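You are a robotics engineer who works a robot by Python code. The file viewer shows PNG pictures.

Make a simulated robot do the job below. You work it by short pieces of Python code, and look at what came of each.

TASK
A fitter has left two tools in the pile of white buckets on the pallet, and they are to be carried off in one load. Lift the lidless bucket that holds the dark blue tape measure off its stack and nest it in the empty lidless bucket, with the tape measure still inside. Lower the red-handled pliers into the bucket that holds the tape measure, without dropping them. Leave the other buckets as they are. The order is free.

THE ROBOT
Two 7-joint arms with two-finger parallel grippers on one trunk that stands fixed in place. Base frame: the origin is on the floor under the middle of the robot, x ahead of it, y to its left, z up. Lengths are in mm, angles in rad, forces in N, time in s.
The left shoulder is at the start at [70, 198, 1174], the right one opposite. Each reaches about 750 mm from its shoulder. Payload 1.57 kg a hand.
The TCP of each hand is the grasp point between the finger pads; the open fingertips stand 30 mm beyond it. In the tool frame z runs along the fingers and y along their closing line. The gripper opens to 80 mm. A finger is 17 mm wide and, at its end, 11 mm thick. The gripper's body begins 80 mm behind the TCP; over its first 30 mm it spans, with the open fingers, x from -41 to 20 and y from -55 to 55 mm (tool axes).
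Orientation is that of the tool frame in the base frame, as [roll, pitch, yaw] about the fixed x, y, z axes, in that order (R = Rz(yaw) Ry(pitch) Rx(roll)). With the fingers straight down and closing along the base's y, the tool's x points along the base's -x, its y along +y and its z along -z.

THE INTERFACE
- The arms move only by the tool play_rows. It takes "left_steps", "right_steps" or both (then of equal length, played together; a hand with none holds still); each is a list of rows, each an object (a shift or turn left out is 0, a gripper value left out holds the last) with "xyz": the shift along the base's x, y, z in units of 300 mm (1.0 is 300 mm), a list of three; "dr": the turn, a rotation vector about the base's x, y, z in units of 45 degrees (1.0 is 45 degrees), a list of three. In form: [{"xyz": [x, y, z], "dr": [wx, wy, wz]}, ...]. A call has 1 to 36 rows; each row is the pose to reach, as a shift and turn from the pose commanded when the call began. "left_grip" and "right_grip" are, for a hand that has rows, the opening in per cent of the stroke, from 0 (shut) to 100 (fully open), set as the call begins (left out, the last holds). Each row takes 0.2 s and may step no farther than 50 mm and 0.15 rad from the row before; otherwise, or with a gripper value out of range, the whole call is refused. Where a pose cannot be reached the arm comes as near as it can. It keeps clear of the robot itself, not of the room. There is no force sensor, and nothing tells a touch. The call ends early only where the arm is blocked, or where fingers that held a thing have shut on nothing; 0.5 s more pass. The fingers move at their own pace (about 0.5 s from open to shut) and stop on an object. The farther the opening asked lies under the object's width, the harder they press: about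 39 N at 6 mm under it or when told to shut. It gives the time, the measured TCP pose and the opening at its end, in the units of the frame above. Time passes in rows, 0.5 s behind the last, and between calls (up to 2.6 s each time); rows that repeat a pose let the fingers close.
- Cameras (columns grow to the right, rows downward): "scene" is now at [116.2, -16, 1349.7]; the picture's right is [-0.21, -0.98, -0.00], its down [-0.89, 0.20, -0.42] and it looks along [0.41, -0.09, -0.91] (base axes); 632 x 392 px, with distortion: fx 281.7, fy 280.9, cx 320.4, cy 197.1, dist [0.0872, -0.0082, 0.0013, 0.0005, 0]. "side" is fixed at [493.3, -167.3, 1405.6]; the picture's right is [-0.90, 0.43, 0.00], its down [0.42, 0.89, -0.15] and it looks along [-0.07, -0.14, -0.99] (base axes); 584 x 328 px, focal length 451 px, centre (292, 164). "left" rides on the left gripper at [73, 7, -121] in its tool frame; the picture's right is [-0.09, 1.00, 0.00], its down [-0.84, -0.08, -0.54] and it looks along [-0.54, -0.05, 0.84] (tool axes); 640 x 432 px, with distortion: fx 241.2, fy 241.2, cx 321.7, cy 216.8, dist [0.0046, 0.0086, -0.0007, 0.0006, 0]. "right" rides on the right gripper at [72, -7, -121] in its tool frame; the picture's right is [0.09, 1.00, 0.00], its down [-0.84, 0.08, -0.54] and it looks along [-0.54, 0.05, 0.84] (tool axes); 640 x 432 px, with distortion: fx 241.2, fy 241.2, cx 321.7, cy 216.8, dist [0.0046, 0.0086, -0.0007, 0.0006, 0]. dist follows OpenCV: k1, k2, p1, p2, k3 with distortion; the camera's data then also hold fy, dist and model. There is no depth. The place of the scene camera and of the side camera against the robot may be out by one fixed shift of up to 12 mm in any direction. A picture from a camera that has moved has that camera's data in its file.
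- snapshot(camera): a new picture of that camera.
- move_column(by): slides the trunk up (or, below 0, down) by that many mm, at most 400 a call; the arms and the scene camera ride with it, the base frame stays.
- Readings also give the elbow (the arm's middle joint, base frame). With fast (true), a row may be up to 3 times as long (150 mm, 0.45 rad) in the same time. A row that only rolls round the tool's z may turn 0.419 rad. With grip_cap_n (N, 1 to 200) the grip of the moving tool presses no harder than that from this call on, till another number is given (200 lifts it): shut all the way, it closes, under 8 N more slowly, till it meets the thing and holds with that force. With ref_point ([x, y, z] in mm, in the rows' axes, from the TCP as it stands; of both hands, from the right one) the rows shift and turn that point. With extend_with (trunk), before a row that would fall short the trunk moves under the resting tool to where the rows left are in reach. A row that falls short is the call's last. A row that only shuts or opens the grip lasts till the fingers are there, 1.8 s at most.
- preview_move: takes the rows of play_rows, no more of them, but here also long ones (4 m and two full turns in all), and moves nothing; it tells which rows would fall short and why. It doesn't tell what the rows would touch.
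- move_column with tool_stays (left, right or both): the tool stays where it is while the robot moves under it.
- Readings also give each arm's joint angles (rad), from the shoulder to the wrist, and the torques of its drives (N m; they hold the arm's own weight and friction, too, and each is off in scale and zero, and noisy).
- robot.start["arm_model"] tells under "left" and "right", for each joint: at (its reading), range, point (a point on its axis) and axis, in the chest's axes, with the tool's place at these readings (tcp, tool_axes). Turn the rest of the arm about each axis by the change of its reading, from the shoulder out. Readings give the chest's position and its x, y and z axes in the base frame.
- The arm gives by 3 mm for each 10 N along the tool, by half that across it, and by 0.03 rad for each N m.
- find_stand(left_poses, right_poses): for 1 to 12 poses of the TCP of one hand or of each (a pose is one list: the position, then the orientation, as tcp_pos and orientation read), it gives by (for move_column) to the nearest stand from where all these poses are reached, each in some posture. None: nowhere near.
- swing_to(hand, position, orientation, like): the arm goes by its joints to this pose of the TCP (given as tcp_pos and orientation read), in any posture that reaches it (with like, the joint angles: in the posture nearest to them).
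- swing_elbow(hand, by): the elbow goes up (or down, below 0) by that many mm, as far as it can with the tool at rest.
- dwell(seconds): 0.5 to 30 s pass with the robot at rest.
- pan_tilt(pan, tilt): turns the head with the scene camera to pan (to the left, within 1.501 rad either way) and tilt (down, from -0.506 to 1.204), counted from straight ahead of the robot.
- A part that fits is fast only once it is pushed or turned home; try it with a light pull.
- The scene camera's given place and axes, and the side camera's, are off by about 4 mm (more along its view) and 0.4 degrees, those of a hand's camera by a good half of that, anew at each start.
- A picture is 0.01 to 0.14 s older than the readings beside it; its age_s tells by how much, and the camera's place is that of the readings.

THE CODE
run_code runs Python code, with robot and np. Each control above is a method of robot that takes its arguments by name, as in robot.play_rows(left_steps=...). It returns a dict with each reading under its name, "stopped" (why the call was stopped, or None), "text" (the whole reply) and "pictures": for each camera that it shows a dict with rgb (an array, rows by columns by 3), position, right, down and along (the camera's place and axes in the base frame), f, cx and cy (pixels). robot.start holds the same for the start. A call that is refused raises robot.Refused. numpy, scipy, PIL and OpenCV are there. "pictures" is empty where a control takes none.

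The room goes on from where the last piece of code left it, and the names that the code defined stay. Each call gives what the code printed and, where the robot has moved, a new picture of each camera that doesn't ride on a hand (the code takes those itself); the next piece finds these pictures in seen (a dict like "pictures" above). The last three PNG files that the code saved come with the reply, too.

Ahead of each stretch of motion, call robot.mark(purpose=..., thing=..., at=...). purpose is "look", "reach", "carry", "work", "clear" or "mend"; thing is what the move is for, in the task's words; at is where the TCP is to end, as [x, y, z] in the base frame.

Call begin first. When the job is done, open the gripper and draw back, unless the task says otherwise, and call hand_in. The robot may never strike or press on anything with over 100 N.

Request:
begin()

```text
The code runs in /workdir/runs/start0.
time_s: 0.0
left_tcp_pos: [327.7, -38.2, 805.7]
left_orientation: [3.139, -0.002, 3.14]
left_grip_width: 80.1
left_joint angles: [0.379, 0.12, -1.134, 1.881, 0.419, -1.911, 1.246]
left_joint torques: [6.36, -3.9, 2.44, 5.27, -0.65, -0.02, -0.01]
left_elbow: [177.1, 204.2, 943.9]
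right_tcp_pos: [246.3, -338.0, 820.6]
right_orientation: [3.14, -0.002, -3.14]
right_grip_width: 79.9
right_joint angles: [-1.089, 0.963, 0.494, 2.506, 0.867, -1.426, 0.529]
right_joint torques: [1.24, 3.37, 4.71, 3.56, -0.72, -0.05, -0.04]
right_elbow: [-35.1, -412.2, 1090.5]
trunk travel left (down, up): [-747.0, 193.0]
chest position: [1.3, -0.4, 1173.8]
chest axes: [[1.0, 0.0, -0.0012], [0.0, 1.0, 0.0013], [0.0012, -0.0013, 1.0]]
head pan, tilt: [-0.216, 1.136]
at 0 s; pictures: scene, side
```

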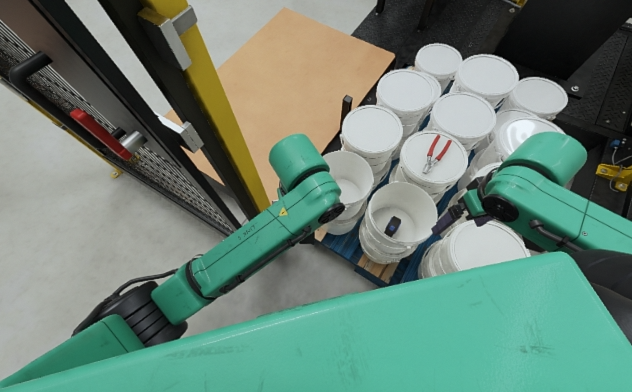

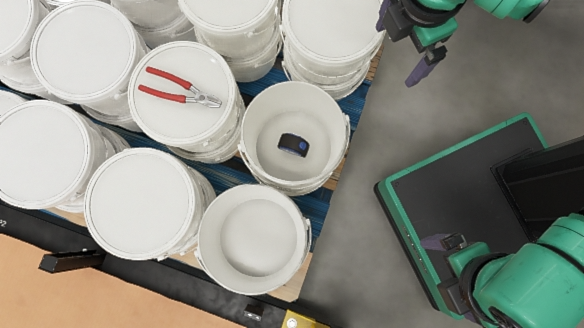

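```python
from PIL import Image
import cv2
print(robot.start.keys())
print(robot.start['text'])
print(robot.start['arm_model'])
for k,p in robot.start['pictures'].items():
    print(k,{a:b for a,b in p.items() if a!='rgb'})
def save(p,name,s=3,box=None):
    im=Image.fromarray(p['rgb'])
    if box: im=im.crop(box)
    im=im.resize((int(im.width*s),int(im.height*s)),Image.BICUBIC); im.save(name)
P0=robot.start['pictures']
save(P0['scene'],'a.png',4,(300,30,600,300))
save(P0['side'],'b.png',3)
L=robot.snapshot(camera='left')['pictures']['left'];R=robot.snapshot(camera='right')['pictures']['right']
Image.fromarray(np.vstack([L['rgb'],R['rgb']])).resize((1280,1728)).save('c.png')
print({a:b for a,b in L.items() if a!='rgb'})
```

```text
dict_keys(['stopped', 'text', 'time_s', 'left_tcp_pos', 'left_orientation', 'left_grip_width', 'left_joint angles', 'left_joint torques', 'left_elbow', 'right_tcp_pos', 'right_orientation', 'right_grip_width', 'right_joint angles', 'right_joint torques', 'right_elbow', 'trunk travel left (down, up)', 'chest position', 'chest axes', 'head pan, tilt', 'pictures', 'arm_model'])
time_s: 0.0
left_tcp_pos: [327.7, -38.2, 805.7]
left_orientation: [3.139, -0.002, 3.14]
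left_grip_width: 80.1
left_joint angles: [0.379, 0.12, -1.134, 1.881, 0.419, -1.911, 1.246]
left_joint torques: [6.36, -3.9, 2.44, 5.27, -0.65, -0.02, -0.01]
left_elbow: [177.1, 204.2, 943.9]
right_tcp_pos: [246.3, -338.0, 820.6]
right_orientation: [3.14, -0.002, -3.14]
right_grip_width: 79.9
right_joint angles: [-1.089, 0.963, 0.494, 2.506, 0.867, -1.426, 0.529]
right_joint torques: [1.24, 3.37, 4.71, 3.56, -0.72, -0.05, -0.04]
right_elbow: [-35.1, -412.2, 1090.5]
trunk travel left (down, up): [-747.0, 193.0]
chest position: [1.3, -0.4, 1173.8]
chest axes: [[1.0, 0.0, -0.0012], [0.0, 1.0, 0.0013], [0.0012, -0.0013, 1.0]]
head pan, tilt: [-0.216, 1.136]
{'left': {'at': [0.37926, 0.1213, -1.13464, 1.88146, 0.41853, -1.91079, 1.24686], 'range': [[-1.15192, 2.96706], [-0.40143, 2.56563], [-2.56563, 2.56563], [0.03491, 2.51327], [-2.86234, 2.86234], [-2.00713, 2.00713], [-3.00197, 3.00197]], 'point': [[68.6, 135.0, 0.2], [68.6, 199.8, 0.1], [96.3, 208.8, -69.0], [172.8, 204.8, -228.6], [213.6, 118.8, -221.9], [326.1, -36.1, -156.9], [326.2, -36.2, -211.9]], 'axis': [[0.0, -1.0, 0.0013], [0.9285, 0.0005, 0.3714], [-0.3686, -0.1198, 0.9218], [-0.8226, -0.4199, -0.3835], [-0.2996, 0.8932, -0.3353], [-0.948, -0.3183, -0.0007], [-0.0013, 0.0016, 1.0]], 'slides': [False, False, False, False, False, False, False], 'tcp': [326.4, -36.5, -366.9], 'tool_axes': [[-1.0, 0.0, -0.0013], [0.0, 1.0, -0.0016], [0.0013, -0.0016, -1.0]]}, 'right': {'at': [-1.08821, 0.9636, 0.49306, 2.50542, 0.86778, -1.42663, 0.52866], 'range': [[-1.15192, 2.96706], [-0.40143, 2.56563], [-2.56563, 2.56563], [0.03491, 2.51327], [-2.86234, 2.86234], [-2.00713, 2.00713], [-3.00197, 3.00197]], 'point': [[68.6, -132.0, 0.5], [68.6, -196.9, 0.6], [30.8, -258.5, -19.2], [-36.6, -409.7, -82.0], [49.8, -383.7, -112.8],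 [244.5, -336.3, -140.5], [244.6, -336.3, -195.5]], 'axis': [[0.0, -1.0, 0.0013], [-0.465, 0.0011, 0.8853], [-0.5051, -0.8216, -0.2643], [0.4203, -0.5016, 0.7561], [0.8541, 0.5, -0.1431], [0.5054, -0.8629, 0.0016], [0.0013, -0.001, -1.0]], 'slides': [False, False, False, False, False, False, False], 'tcp': [244.8, -336.5, -350.5], 'tool_axes': [[-1.0, -0.0012, -0.0013], [-0.0012, 1.0, -0.001], [0.0013, -0.001, -1.0]]}}
scene {'position': array([ 116.2,  -16. , 1349.7]), 'right': array([-0.2147, -0.9767, -0.001 ]), 'down': array([-0.886 ,  0.1952, -0.4205]), 'along': array([ 0.4109, -0.0894, -0.9073]), 'f': 281.7, 'cx': 320.4, 'cy': 197.1, 'fy': 280.9, 'dist': array([ 0.0872, -0.0082,  0.0013,  0.0005,  0.    ]), 'model': 'radial', 'age_s': 0.031}
right {'position': array([ 175.2, -345.5,  942.8]), 'right': array([-0.0941,  0.9955,  0.0012]), 'down': array([0.8367, 0.0785, 0.5419]), 'along': array([ 0.5394,  0.052 , -0.8404]), 'f': 241.2, 'cx': 321.7, 'cy': 216.8, 'fy': 241.2, 'dist': array([ 0.0046,  0.0086, -0.0007,  0.0006,  0.    ]), 'model': 'radial', 'age_s': 0.021}
left {'position': array([256.8, -31.2, 928.3]), 'right': array([9.270e-02, 9.957e-01, 9.000e-04]), 'down': array([ 0.8374, -0.0785,  0.541 ]), 'along': array([ 0.5388, -0.0493, -0.8411]), 'f': 241.2, 'cx': 321.7, 'cy': 216.8, 'fy': 241.2, 'dist': array([ 0.0046,  0.0086, -0.0007,  0.0006,  0.    ]), 'model': 'radial', 'age_s': 0.054}
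side {'position': array([ 493.3, -167.3, 1405.6]), 'right': array([-0.9029,  0.4299,  0.    ]), 'down': array([ 0.4249,  0.8924, -0.1519]), 'along': array([-0.0653, -0.1371, -0.9884]), 'f': 450.6, 'cx': 292.0, 'cy': 164.0, 'age_s': 0.076}
{'position': array([256.8, -31.2, 928.3]), 'right': array([9.270e-02, 9.957e-01, 9.000e-04]), 'down': array([ 0.8374, -0.0785,  0.541 ]), 'along': array([ 0.5388, -0.0493, -0.8411]), 'f': 241.2, 'cx': 321.7, 'cy': 216.8, 'fy': 241.2, 'dist': array([ 0.0046,  0.0086, -0.0007,  0.0006,  0.    ]), 'model': 'radial', 'age_s': 0.054}
at 0 s; pictures: a.png, b.png, c.png
```

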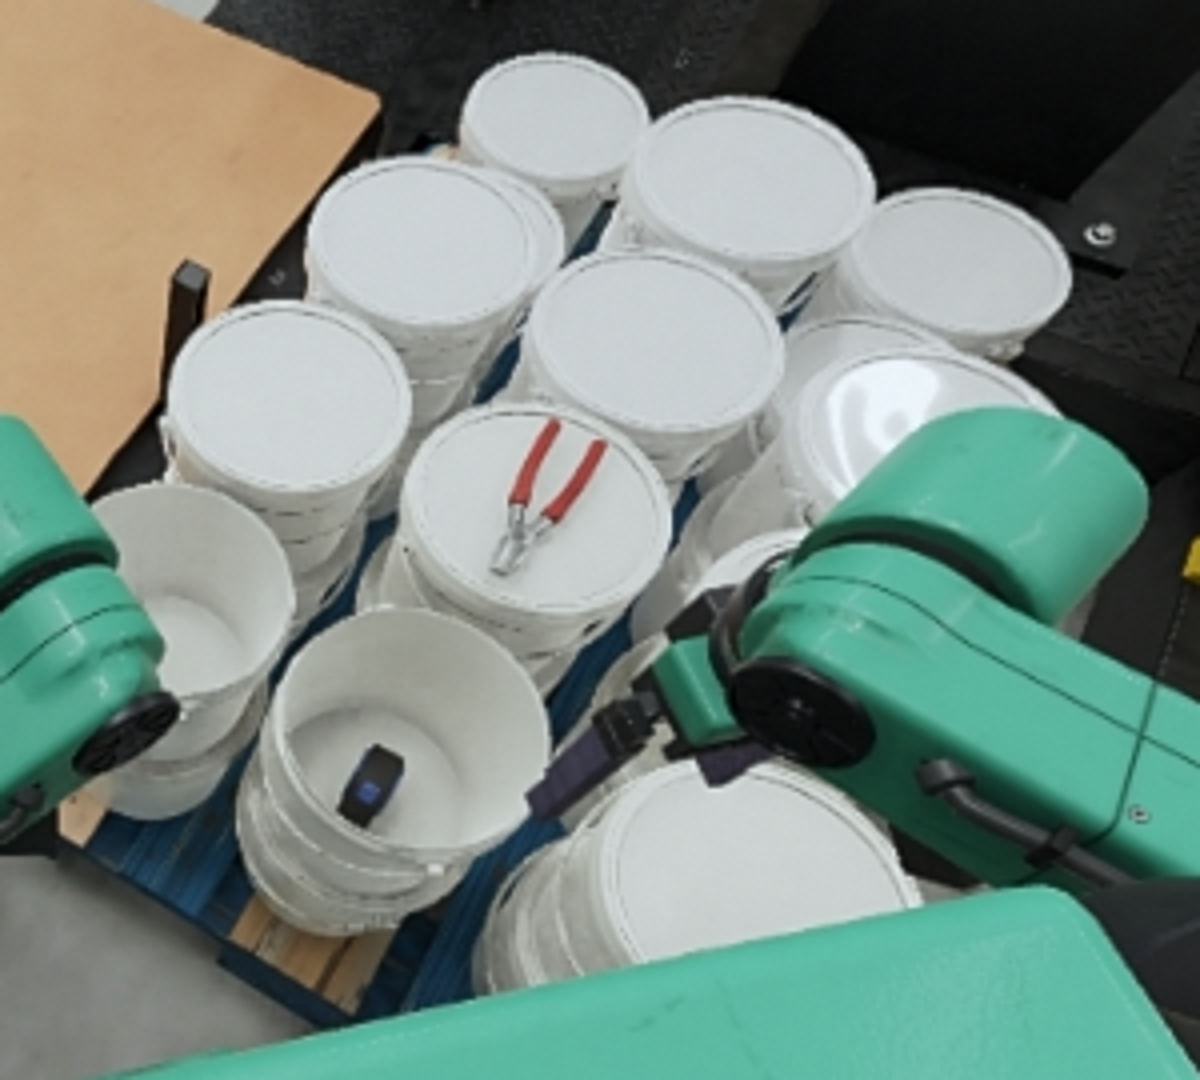

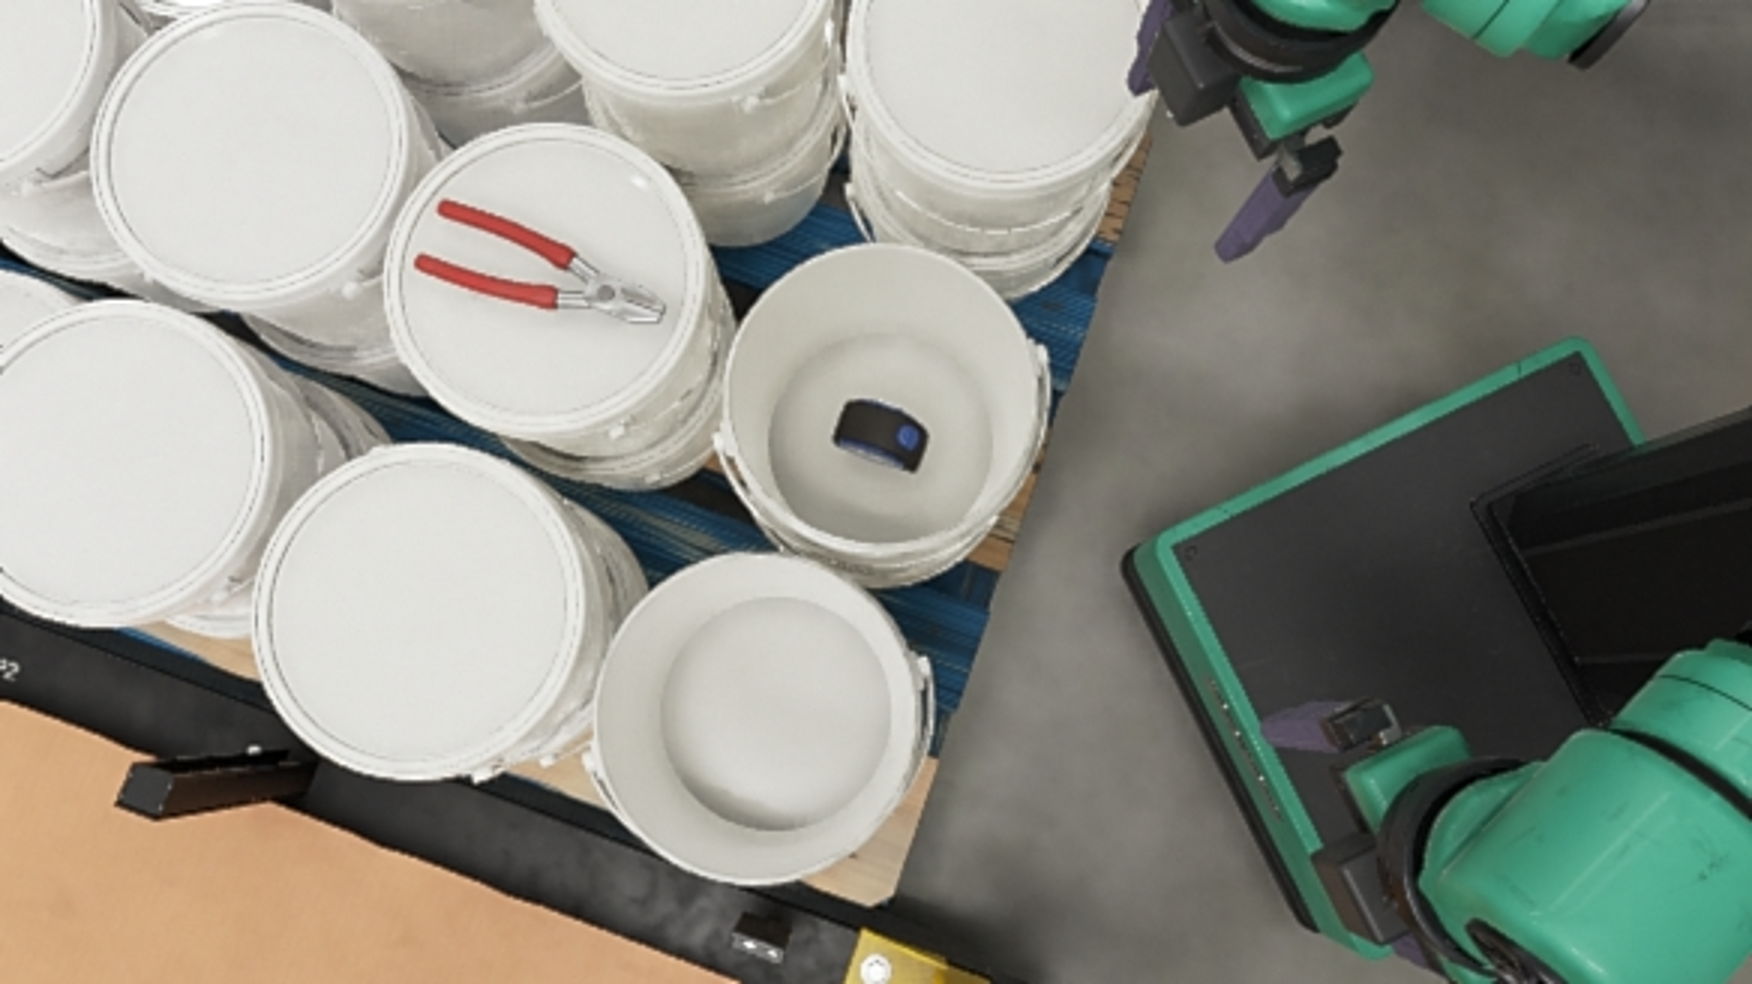

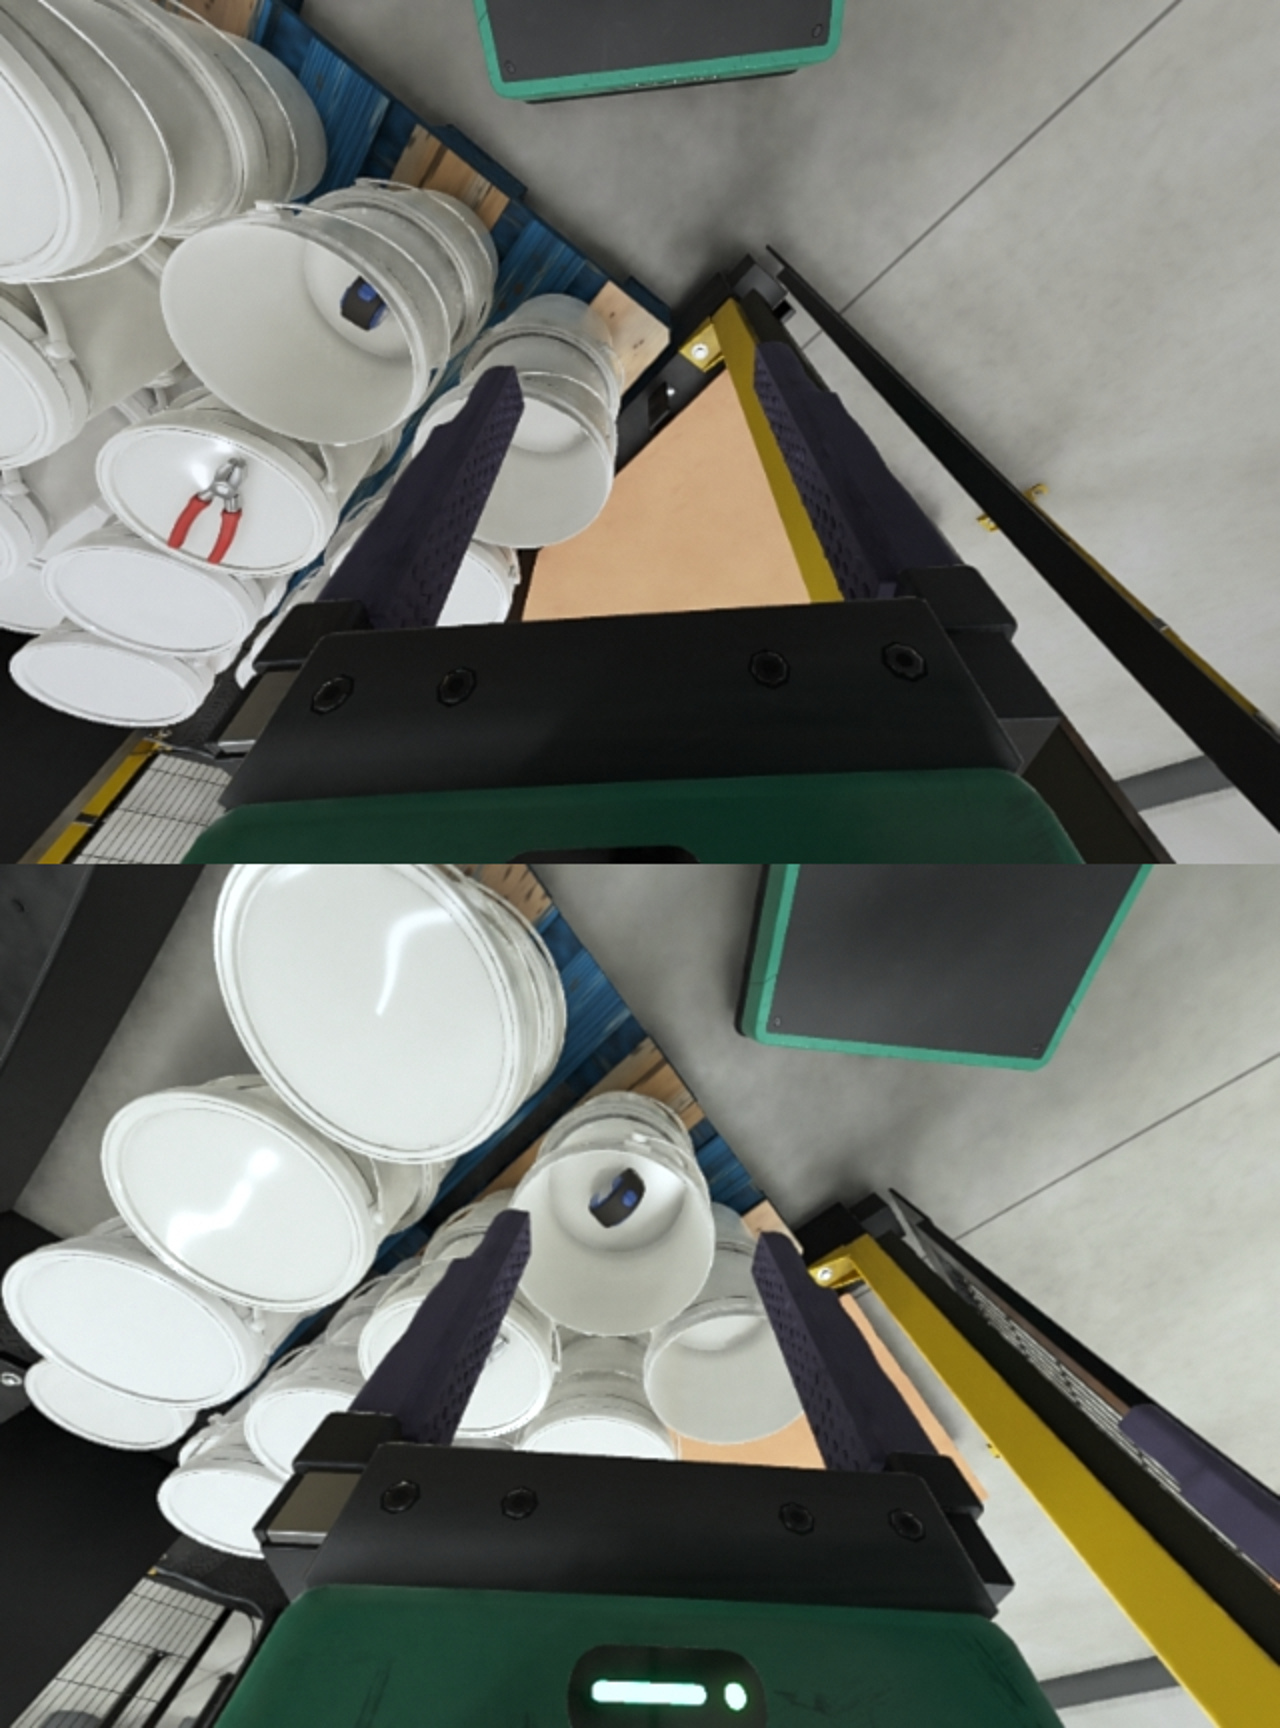

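```python
cams={'scene':P0['scene'],'side':P0['side'],'left':L,'right':R}
def K(p): return np.array([[p['f'],0,p['cx']],[0,p.get('fy',p['f']),p['cy']],[0,0,1.]])
def D(p): return np.array(p.get('dist',np.zeros(5)),float)
def RM(p): return np.array([p['right'],p['down'],p['along']])
def ray(p,uv):
    x=cv2.undistortPoints(np.array([[uv]],float),K(p),D(p))[0,0]
    d=RM(p).T@np.array([x[0],x[1],1]); return np.array(p['position'],float),d/np.linalg.norm(d)
def proj(p,X):
    X=np.atleast_2d(X).astype(float)
    Xc=(X-p['position'])@RM(p).T
    return cv2.projectPoints(Xc,np.zeros(3),np.zeros(3),K(p),D(p))[0][:,0]
def atz(p,uv,z):
    o,d=ray(p,uv); return o+d*(z-o[2])/d[2]
def tri(obs):
    A=np.zeros((3,3));b=np.zeros(3);rs=[]
    for p,uv in obs:
        o,d=ray(p,uv);M=np.eye(3)-np.outer(d,d);A+=M;b+=M@o;rs.append((o,M))
    X=np.linalg.solve(A,b)
    return X.round(1),[round(float(np.linalg.norm(M@(X-o))),1) for o,M in rs]
sc,sd=cams['scene'],cams['side']
f=lambda u,v,s,ox=0,oy=0:((u+.5)/s-.5+ox,(v+.5)/s-.5+oy)
print('button',tri([(sc,f(369,793,4,300,30)),(sd,f(907,437,3)),(L,f(366,293,2)),(R,f(630,1197-864,2))]))
print('pivot',tri([(sc,f(519,535,4,300,30)),(sd,f(606,293,3)),(L,f(227,484,2))]))
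print('h1 end',tri([(sc,f(555,422,4,300,30)),(sd,f(418,262,3))]))
print('h2 end',tri([(sc,f(601,442,4,300,30)),(sd,f(441,208,3))]))
print('h1 start',tri([(sc,f(518,504,4,300,30)),(sd,f(556,298,3)),(L,f(231,513,2))]))
print('h2 start',tri([(sc,f(550,519,4,300,30)),(sd,f(571,260,3)),(L,f(200,500,2))]))
print('tip',tri([(sc,f(498,573,4,300,30)),(sd,f(662,312,3)),(L,f(238,459,2))]))
save(sd,'a.png',6,(180,70,370,305))
save(L,'b.png',5,(40,70,320,300))
save(R,'c.png',5,(170,100,420,310))
```

```text
button (array([ 383.4, -338.8,  397.8]), [10.5, 5.0, 8.7, 3.1])
pivot (array([ 536.8, -489.9,  525.7]), [7.0, 4.7, 6.5])
h1 end (array([ 653.4, -575.8,  497. ]), [2.6, 2.6])
h2 end (array([ 623.5, -605.9,  497. ]), [2.0, 2.0])
h1 start (array([ 567. , -498.2,  532.1]), [9.7, 5.8, 6.9])
h2 start (array([ 546.7, -518.1,  532.8]), [9.9, 6.4, 7.4])
tip (array([ 507.7, -461.8,  524. ]), [8.3, 5.3, 7.1])
at 0 s; pictures: a.png, b.png, c.png
```

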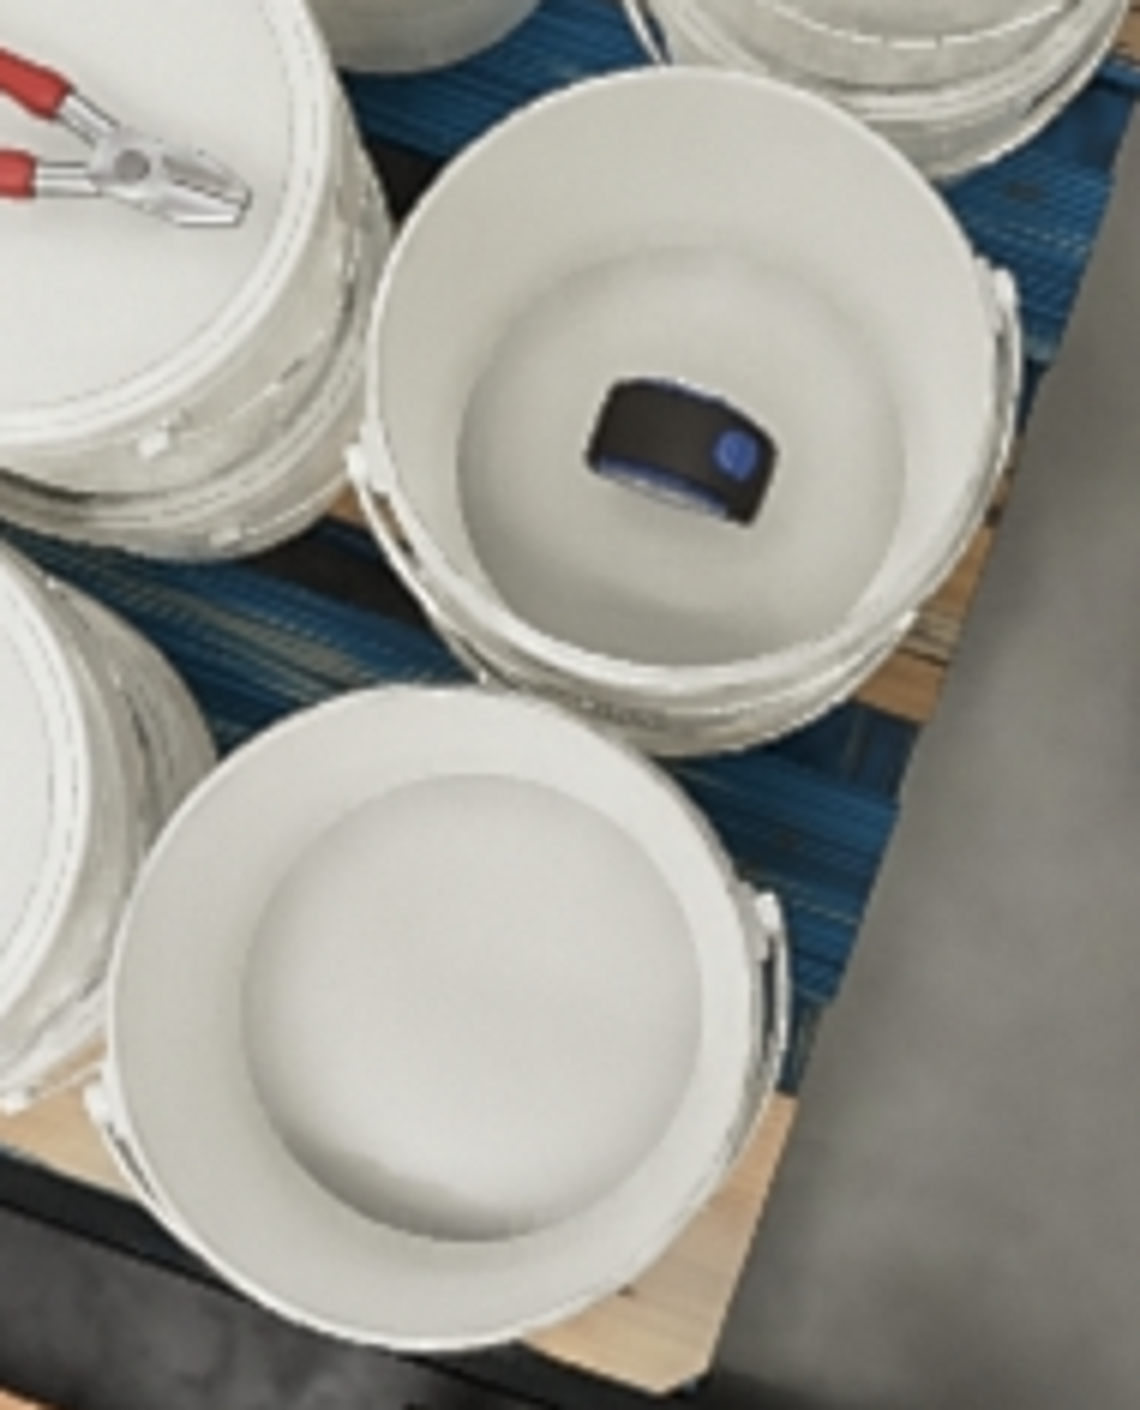

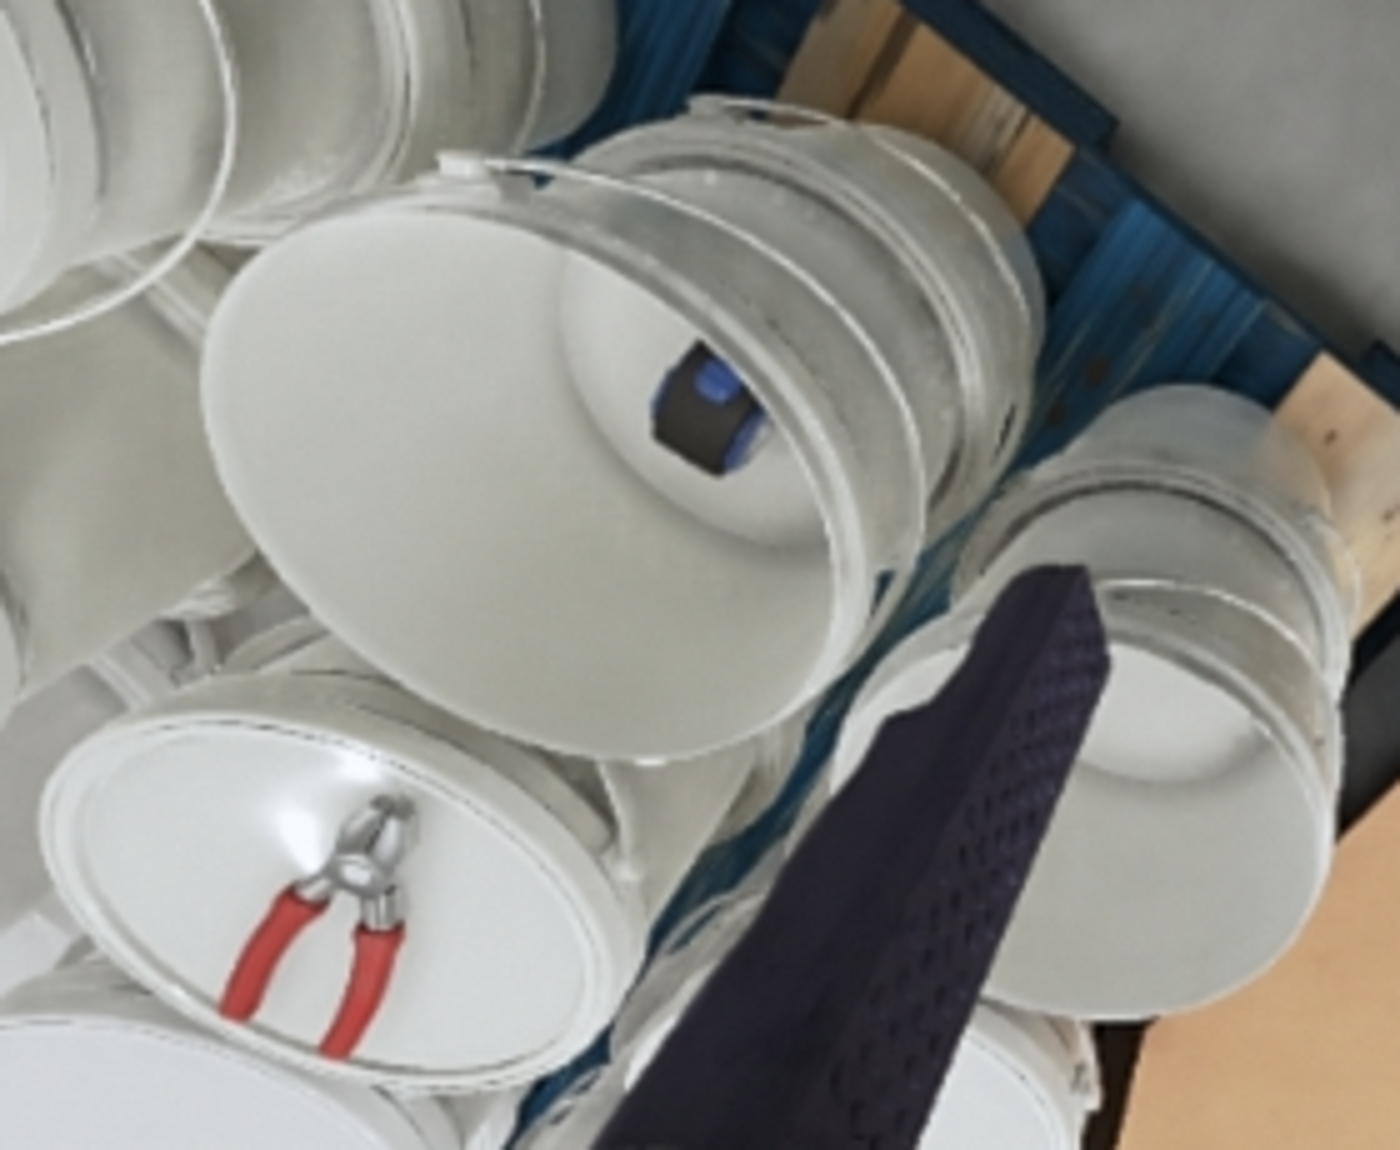

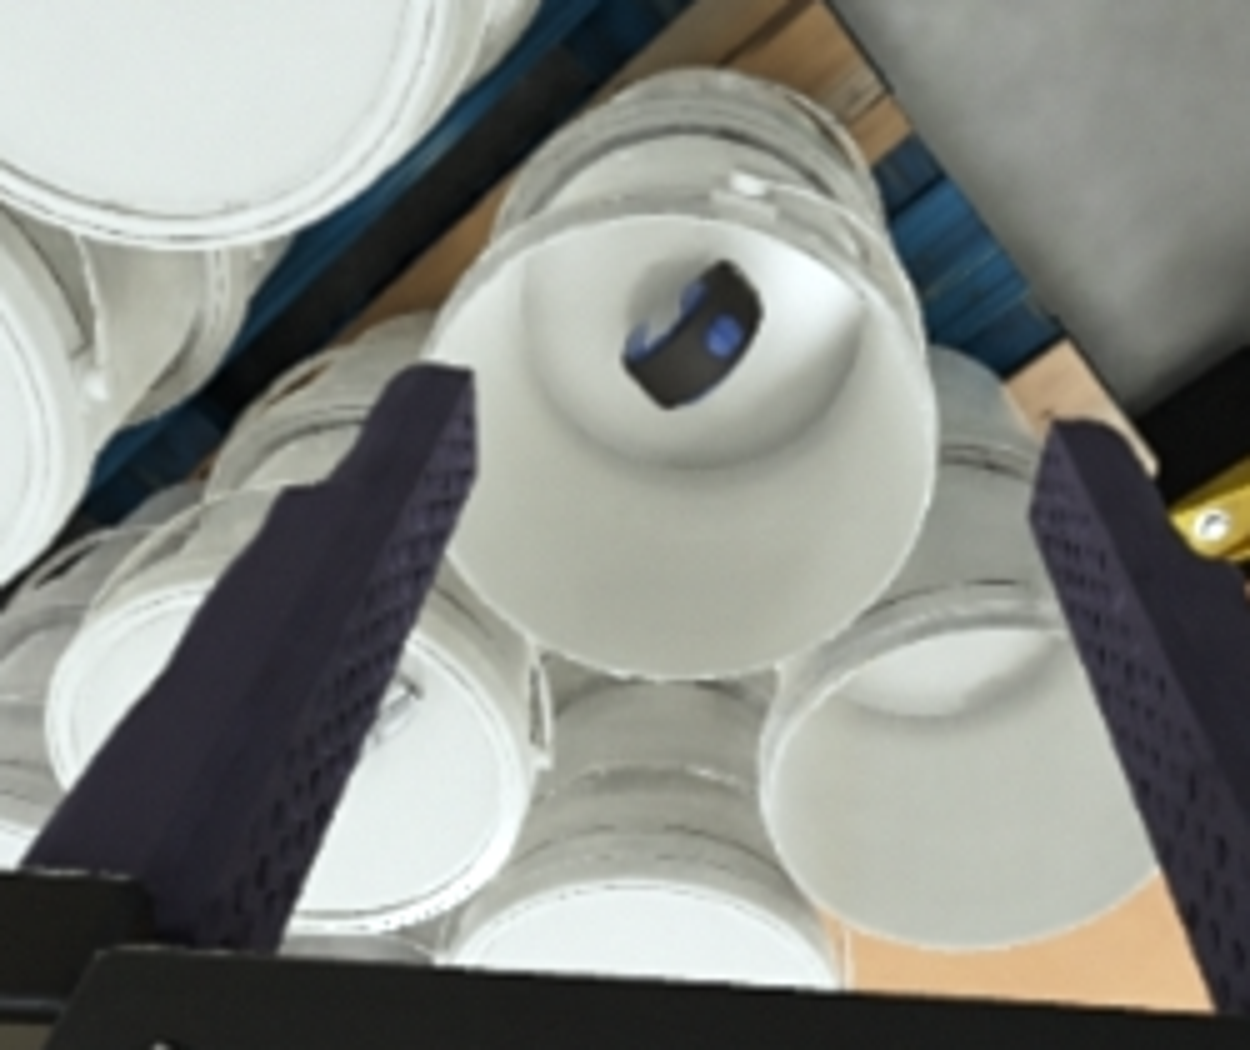

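```python
from scipy.optimize import least_squares
from scipy.spatial.transform import Rotation as Rot
def cv(pts,s,ox,oy): return [f(u,v,s,ox,oy) for u,v in pts]
circ={
'A':{'side':cv([(680,65),(560,88),(450,165),(385,270),(367,370),(975,280),(900,160),(800,88),(680,677),(520,638)],6,180,70),
 'left':cv([(203,380),(225,480),(300,605),(400,685),(520,742),(640,764),(750,740),(215,320),(260,255),(330,215),(570,236),(690,316),(782,415),(840,540)],5,40,70),
 'right':cv([(680,679),(560,652),(480,590),(800,655),(890,575),(936,430),(915,340),(850,260),(760,218),(660,207),(560,225),(480,280),(435,350)],5,170,100),
 'scene':cv([(400,605),(320,632),(273,710),(290,785),(350,840),(420,855),(500,835),(551,745),(530,675),(470,622)],4,300,30)},
'B':{'side':cv([(430,686),(300,712),(200,782),(130,890),(107,1020),(135,1150),(200,1255),(300,1325),(430,1351),(560,1325),(670,1240),(730,880),(660,778),(560,710)],6,180,70),
 'left':cv([(1000,1003),(1120,1020),(1230,985),(1310,900),(1335,810),(835,760)],5,40,70),
 'right':cv([(760,780),(790,870),(870,930),(970,949),(1080,925),(1150,878),(860,648),(950,620)],5,170,100),
 'scene':cv([(170,481),(100,497),(250,510),(293,590),(275,655),(220,695)],4,300,30)},
'Ab':{'side':cv([(458,460),(490,350),(580,270),(690,245),(820,290),(905,450),(880,570),(490,575)],6,180,70),
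 'left':cv([(562,300),(590,410),(670,500),(780,553)],5,40,70),
 'right':cv([(522,290),(560,400),(690,468),(810,420),(862,320)],5,170,100)},
'Bb':{'side':cv([(243,1000),(300,850),(470,772),(640,845),(702,1000),(640,1170),(470,1241),(310,1175)],6,180,70),
 'left':cv([(1080,765),(1170,787),(1265,740)],5,40,70),
 'right':cv([(840,690),(930,732),(1020,695),(1060,645)],5,170,100)},
'C':{'side':cv([(545,123),(440,163),(385,275),(430,390),(545,441),(655,395),(707,280),(660,170)],3,0,0),
 'left':cv([(40,830),(70,755),(200,705),(400,745),(560,850),(620,970),(590,1050),(450,1090),(300,1065),(130,960)],5,40,70),
 'scene':cv([(530,402),(440,425),(400,500),(440,575),(550,612),(640,590),(672,520),(630,440)],4,300,30)}
}
pts={'button':{'scene':f(369,793,4,300,30),'side':f(735,455,6,180,70),'left':f(716,380,5,40,70),'right':f(724,335,5,170,100)},
'pivot':{'scene':f(519,535,4,300,30),'side':f(131,166,6,180,70),'left':f(354,874,5,40,70)},
'h1s':{'scene':f(518,504,4,300,30),'side':f(556,298,3),'left':f(379,930,5,40,70)},
'h2s':{'scene':f(550,519,4,300,30),'side':f(571,260,3),'left':f(305,897,5,40,70)},
'tip':{'scene':f(498,573,4,300,30),'side':f(662,312,3),'left':f(395,800,5,40,70)},
'earA1':{'scene':f(436,870,4,300,30),'side':f(1003,280,6,180,70),'left':f(452,163,5,40,70),'right':f(745,183,5,170,100)},
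'bolt':{'side':f(875,969,3),'left':f(700,351,2),'right':f(1212,524,5,170,100)},
'basescrew':{'side':f(1190,552,3),'left':f(510,67,2),'right':f(777,1022-864,2)},
}
def adj(p,x):
    q=dict(p); Rr=Rot.from_rotvec(x[3:6]).as_matrix()
    q['position']=p['position']+x[:3]
    for k in('right','down','along'): q[k]=Rr@p[k]
    return q
def bundle(cams,circ,pts,c0,p0):
    cn=list(cams);kn=list(circ);pn=list(pts)
    def un(x):
        C={n:adj(cams[n],x[6*i:6*i+6]) for i,n in enumerate(cn)};o=6*len(cn)
        ci={n:x[o+4*i:o+4*i+4] for i,n in enumerate(kn)};o+=4*len(kn)
        pp={n:x[o+3*i:o+3*i+3] for i,n in enumerate(pn)}
        return C,ci,pp
    def res(x):
        C,ci,pp=un(x);r=[]
        for n in kn:
            c=ci[n]
            for cam,uv in circ[n].items():
                for u in uv:
                    X=atz(C[cam],u,c[2]);a=np.arctan2(X[1]-c[1],X[0]-c[0])
                    q=proj(C[cam],[[c[0]+c[3]*np.cos(t),c[1]+c[3]*np.sin(t),c[2]] for t in(a,a+.01)])
                    t=q[1]-q[0];t/=np.linalg.norm(t);e=np.array(u)-q[0]
                    r.append((t[0]*e[1]-t[1]*e[0])/.6)
        for n in pn:
            for cam,u in pts[n].items(): r+=list((proj(C[cam],pp[n])[0]-u)/.6)
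        for i,n in enumerate(cn):
            s=(7,.007) if n in('scene','side') else (2.3,.004)
            r+=list(x[6*i:6*i+3]/s[0])+list(x[6*i+3:6*i+6]/s[1])
        return np.array(r)
    x0=np.concatenate([np.zeros(6*len(cn))]+[c0[n] for n in kn]+[p0[n] for n in pn]).astype(float)
    s=least_squares(res,x0,x_scale='jac',loss='soft_l1')
    print('rms',np.sqrt(np.mean(s.fun**2)))
    for i,n in enumerate(cn): print(n,s.x[6*i:6*i+3].round(1),np.degrees(s.x[6*i+3:6*i+6]).round(2))
    C,ci,pp=un(s.x)
    for n in ci: print(n,ci[n].round(1))
    for n in pp: print(n,pp[n].round(1))
    return C,ci,pp
c0={'A':[400,-330,530,100],'B':[550,-170,530,100],'Ab':[400,-330,350,85],'Bb':[550,-170,350,85],'C':[570,-520,530,100]}
p0={n:tri([(cams[c],u) for c,u in o.items()])[0] for n,o in pts.items()}
C,ci,pp=bundle(cams,circ,pts,c0,p0)
def overlay(p,curves,name,s,box):
    im=np.array(Image.fromarray(p['rgb']).crop(box).resize(((box[2]-box[0])*s,(box[3]-box[1])*s),Image.BICUBIC))
    for X in curves:
        for u,v in proj(p,X):
            if abs(u)<3000 and abs(v)<3000: cv2.circle(im,(int(round((u-box[0]+.5)*s-.5)),int(round((v-box[1]+.5)*s-.5))),2,(255,0,255),-1)
    Image.fromarray(im).save(name)
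def cpts(c,n=60):
    t=np.linspace(0,2*np.pi,n,endpoint=False);return np.c_[c[0]+c[3]*np.cos(t),c[1]+c[3]*np.sin(t),np.full(n,c[2])]
cs=[cpts(c) for c in ci.values()]
overlay(C['side'],cs,'a.png',5,(110,30,370,305));overlay(C['left'],cs,'b.png',5,(40,70,320,300));overlay(C['scene'],cs,'c.png',7,(300,110,490,280))
```

```text
rms 1.012205934659991
scene [  4.7 -13.3  -1.7] [ 0.09 -0.17 -0.17]
side [-4.6 -5.6 -1.5] [ 0.04 -0.14  0.01]
left [ 0.5  2.2 -2.9] [0.43 0.14 0.04]
right [-0.5 -0.5  5.8] [0.02 0.46 0.04]
A [ 400.6 -357.6  506.6  106.5]
B [ 567.1 -198.1  503.2  108. ]
Ab [ 399.2 -359.2  325.7   90.8]
Bb [ 566.5 -198.7  331.6   90.4]
C [ 572.9 -528.1  510.2  111.5]
button [ 384.2 -342.5  391.7]
pivot [ 539.1 -496.5  523.9]
h1s [ 571.7 -508.5  519.7]
h2s [ 551.5 -529.2  519.3]
tip [ 510.8 -470.9  513.7]
earA1 [ 285.8 -339.7  492.5]
bolt [595.5  43.  141.4]
basescrew [ 190.7 -170.7  233.1]
at 0 s; pictures: a.png, b.png, c.png
```

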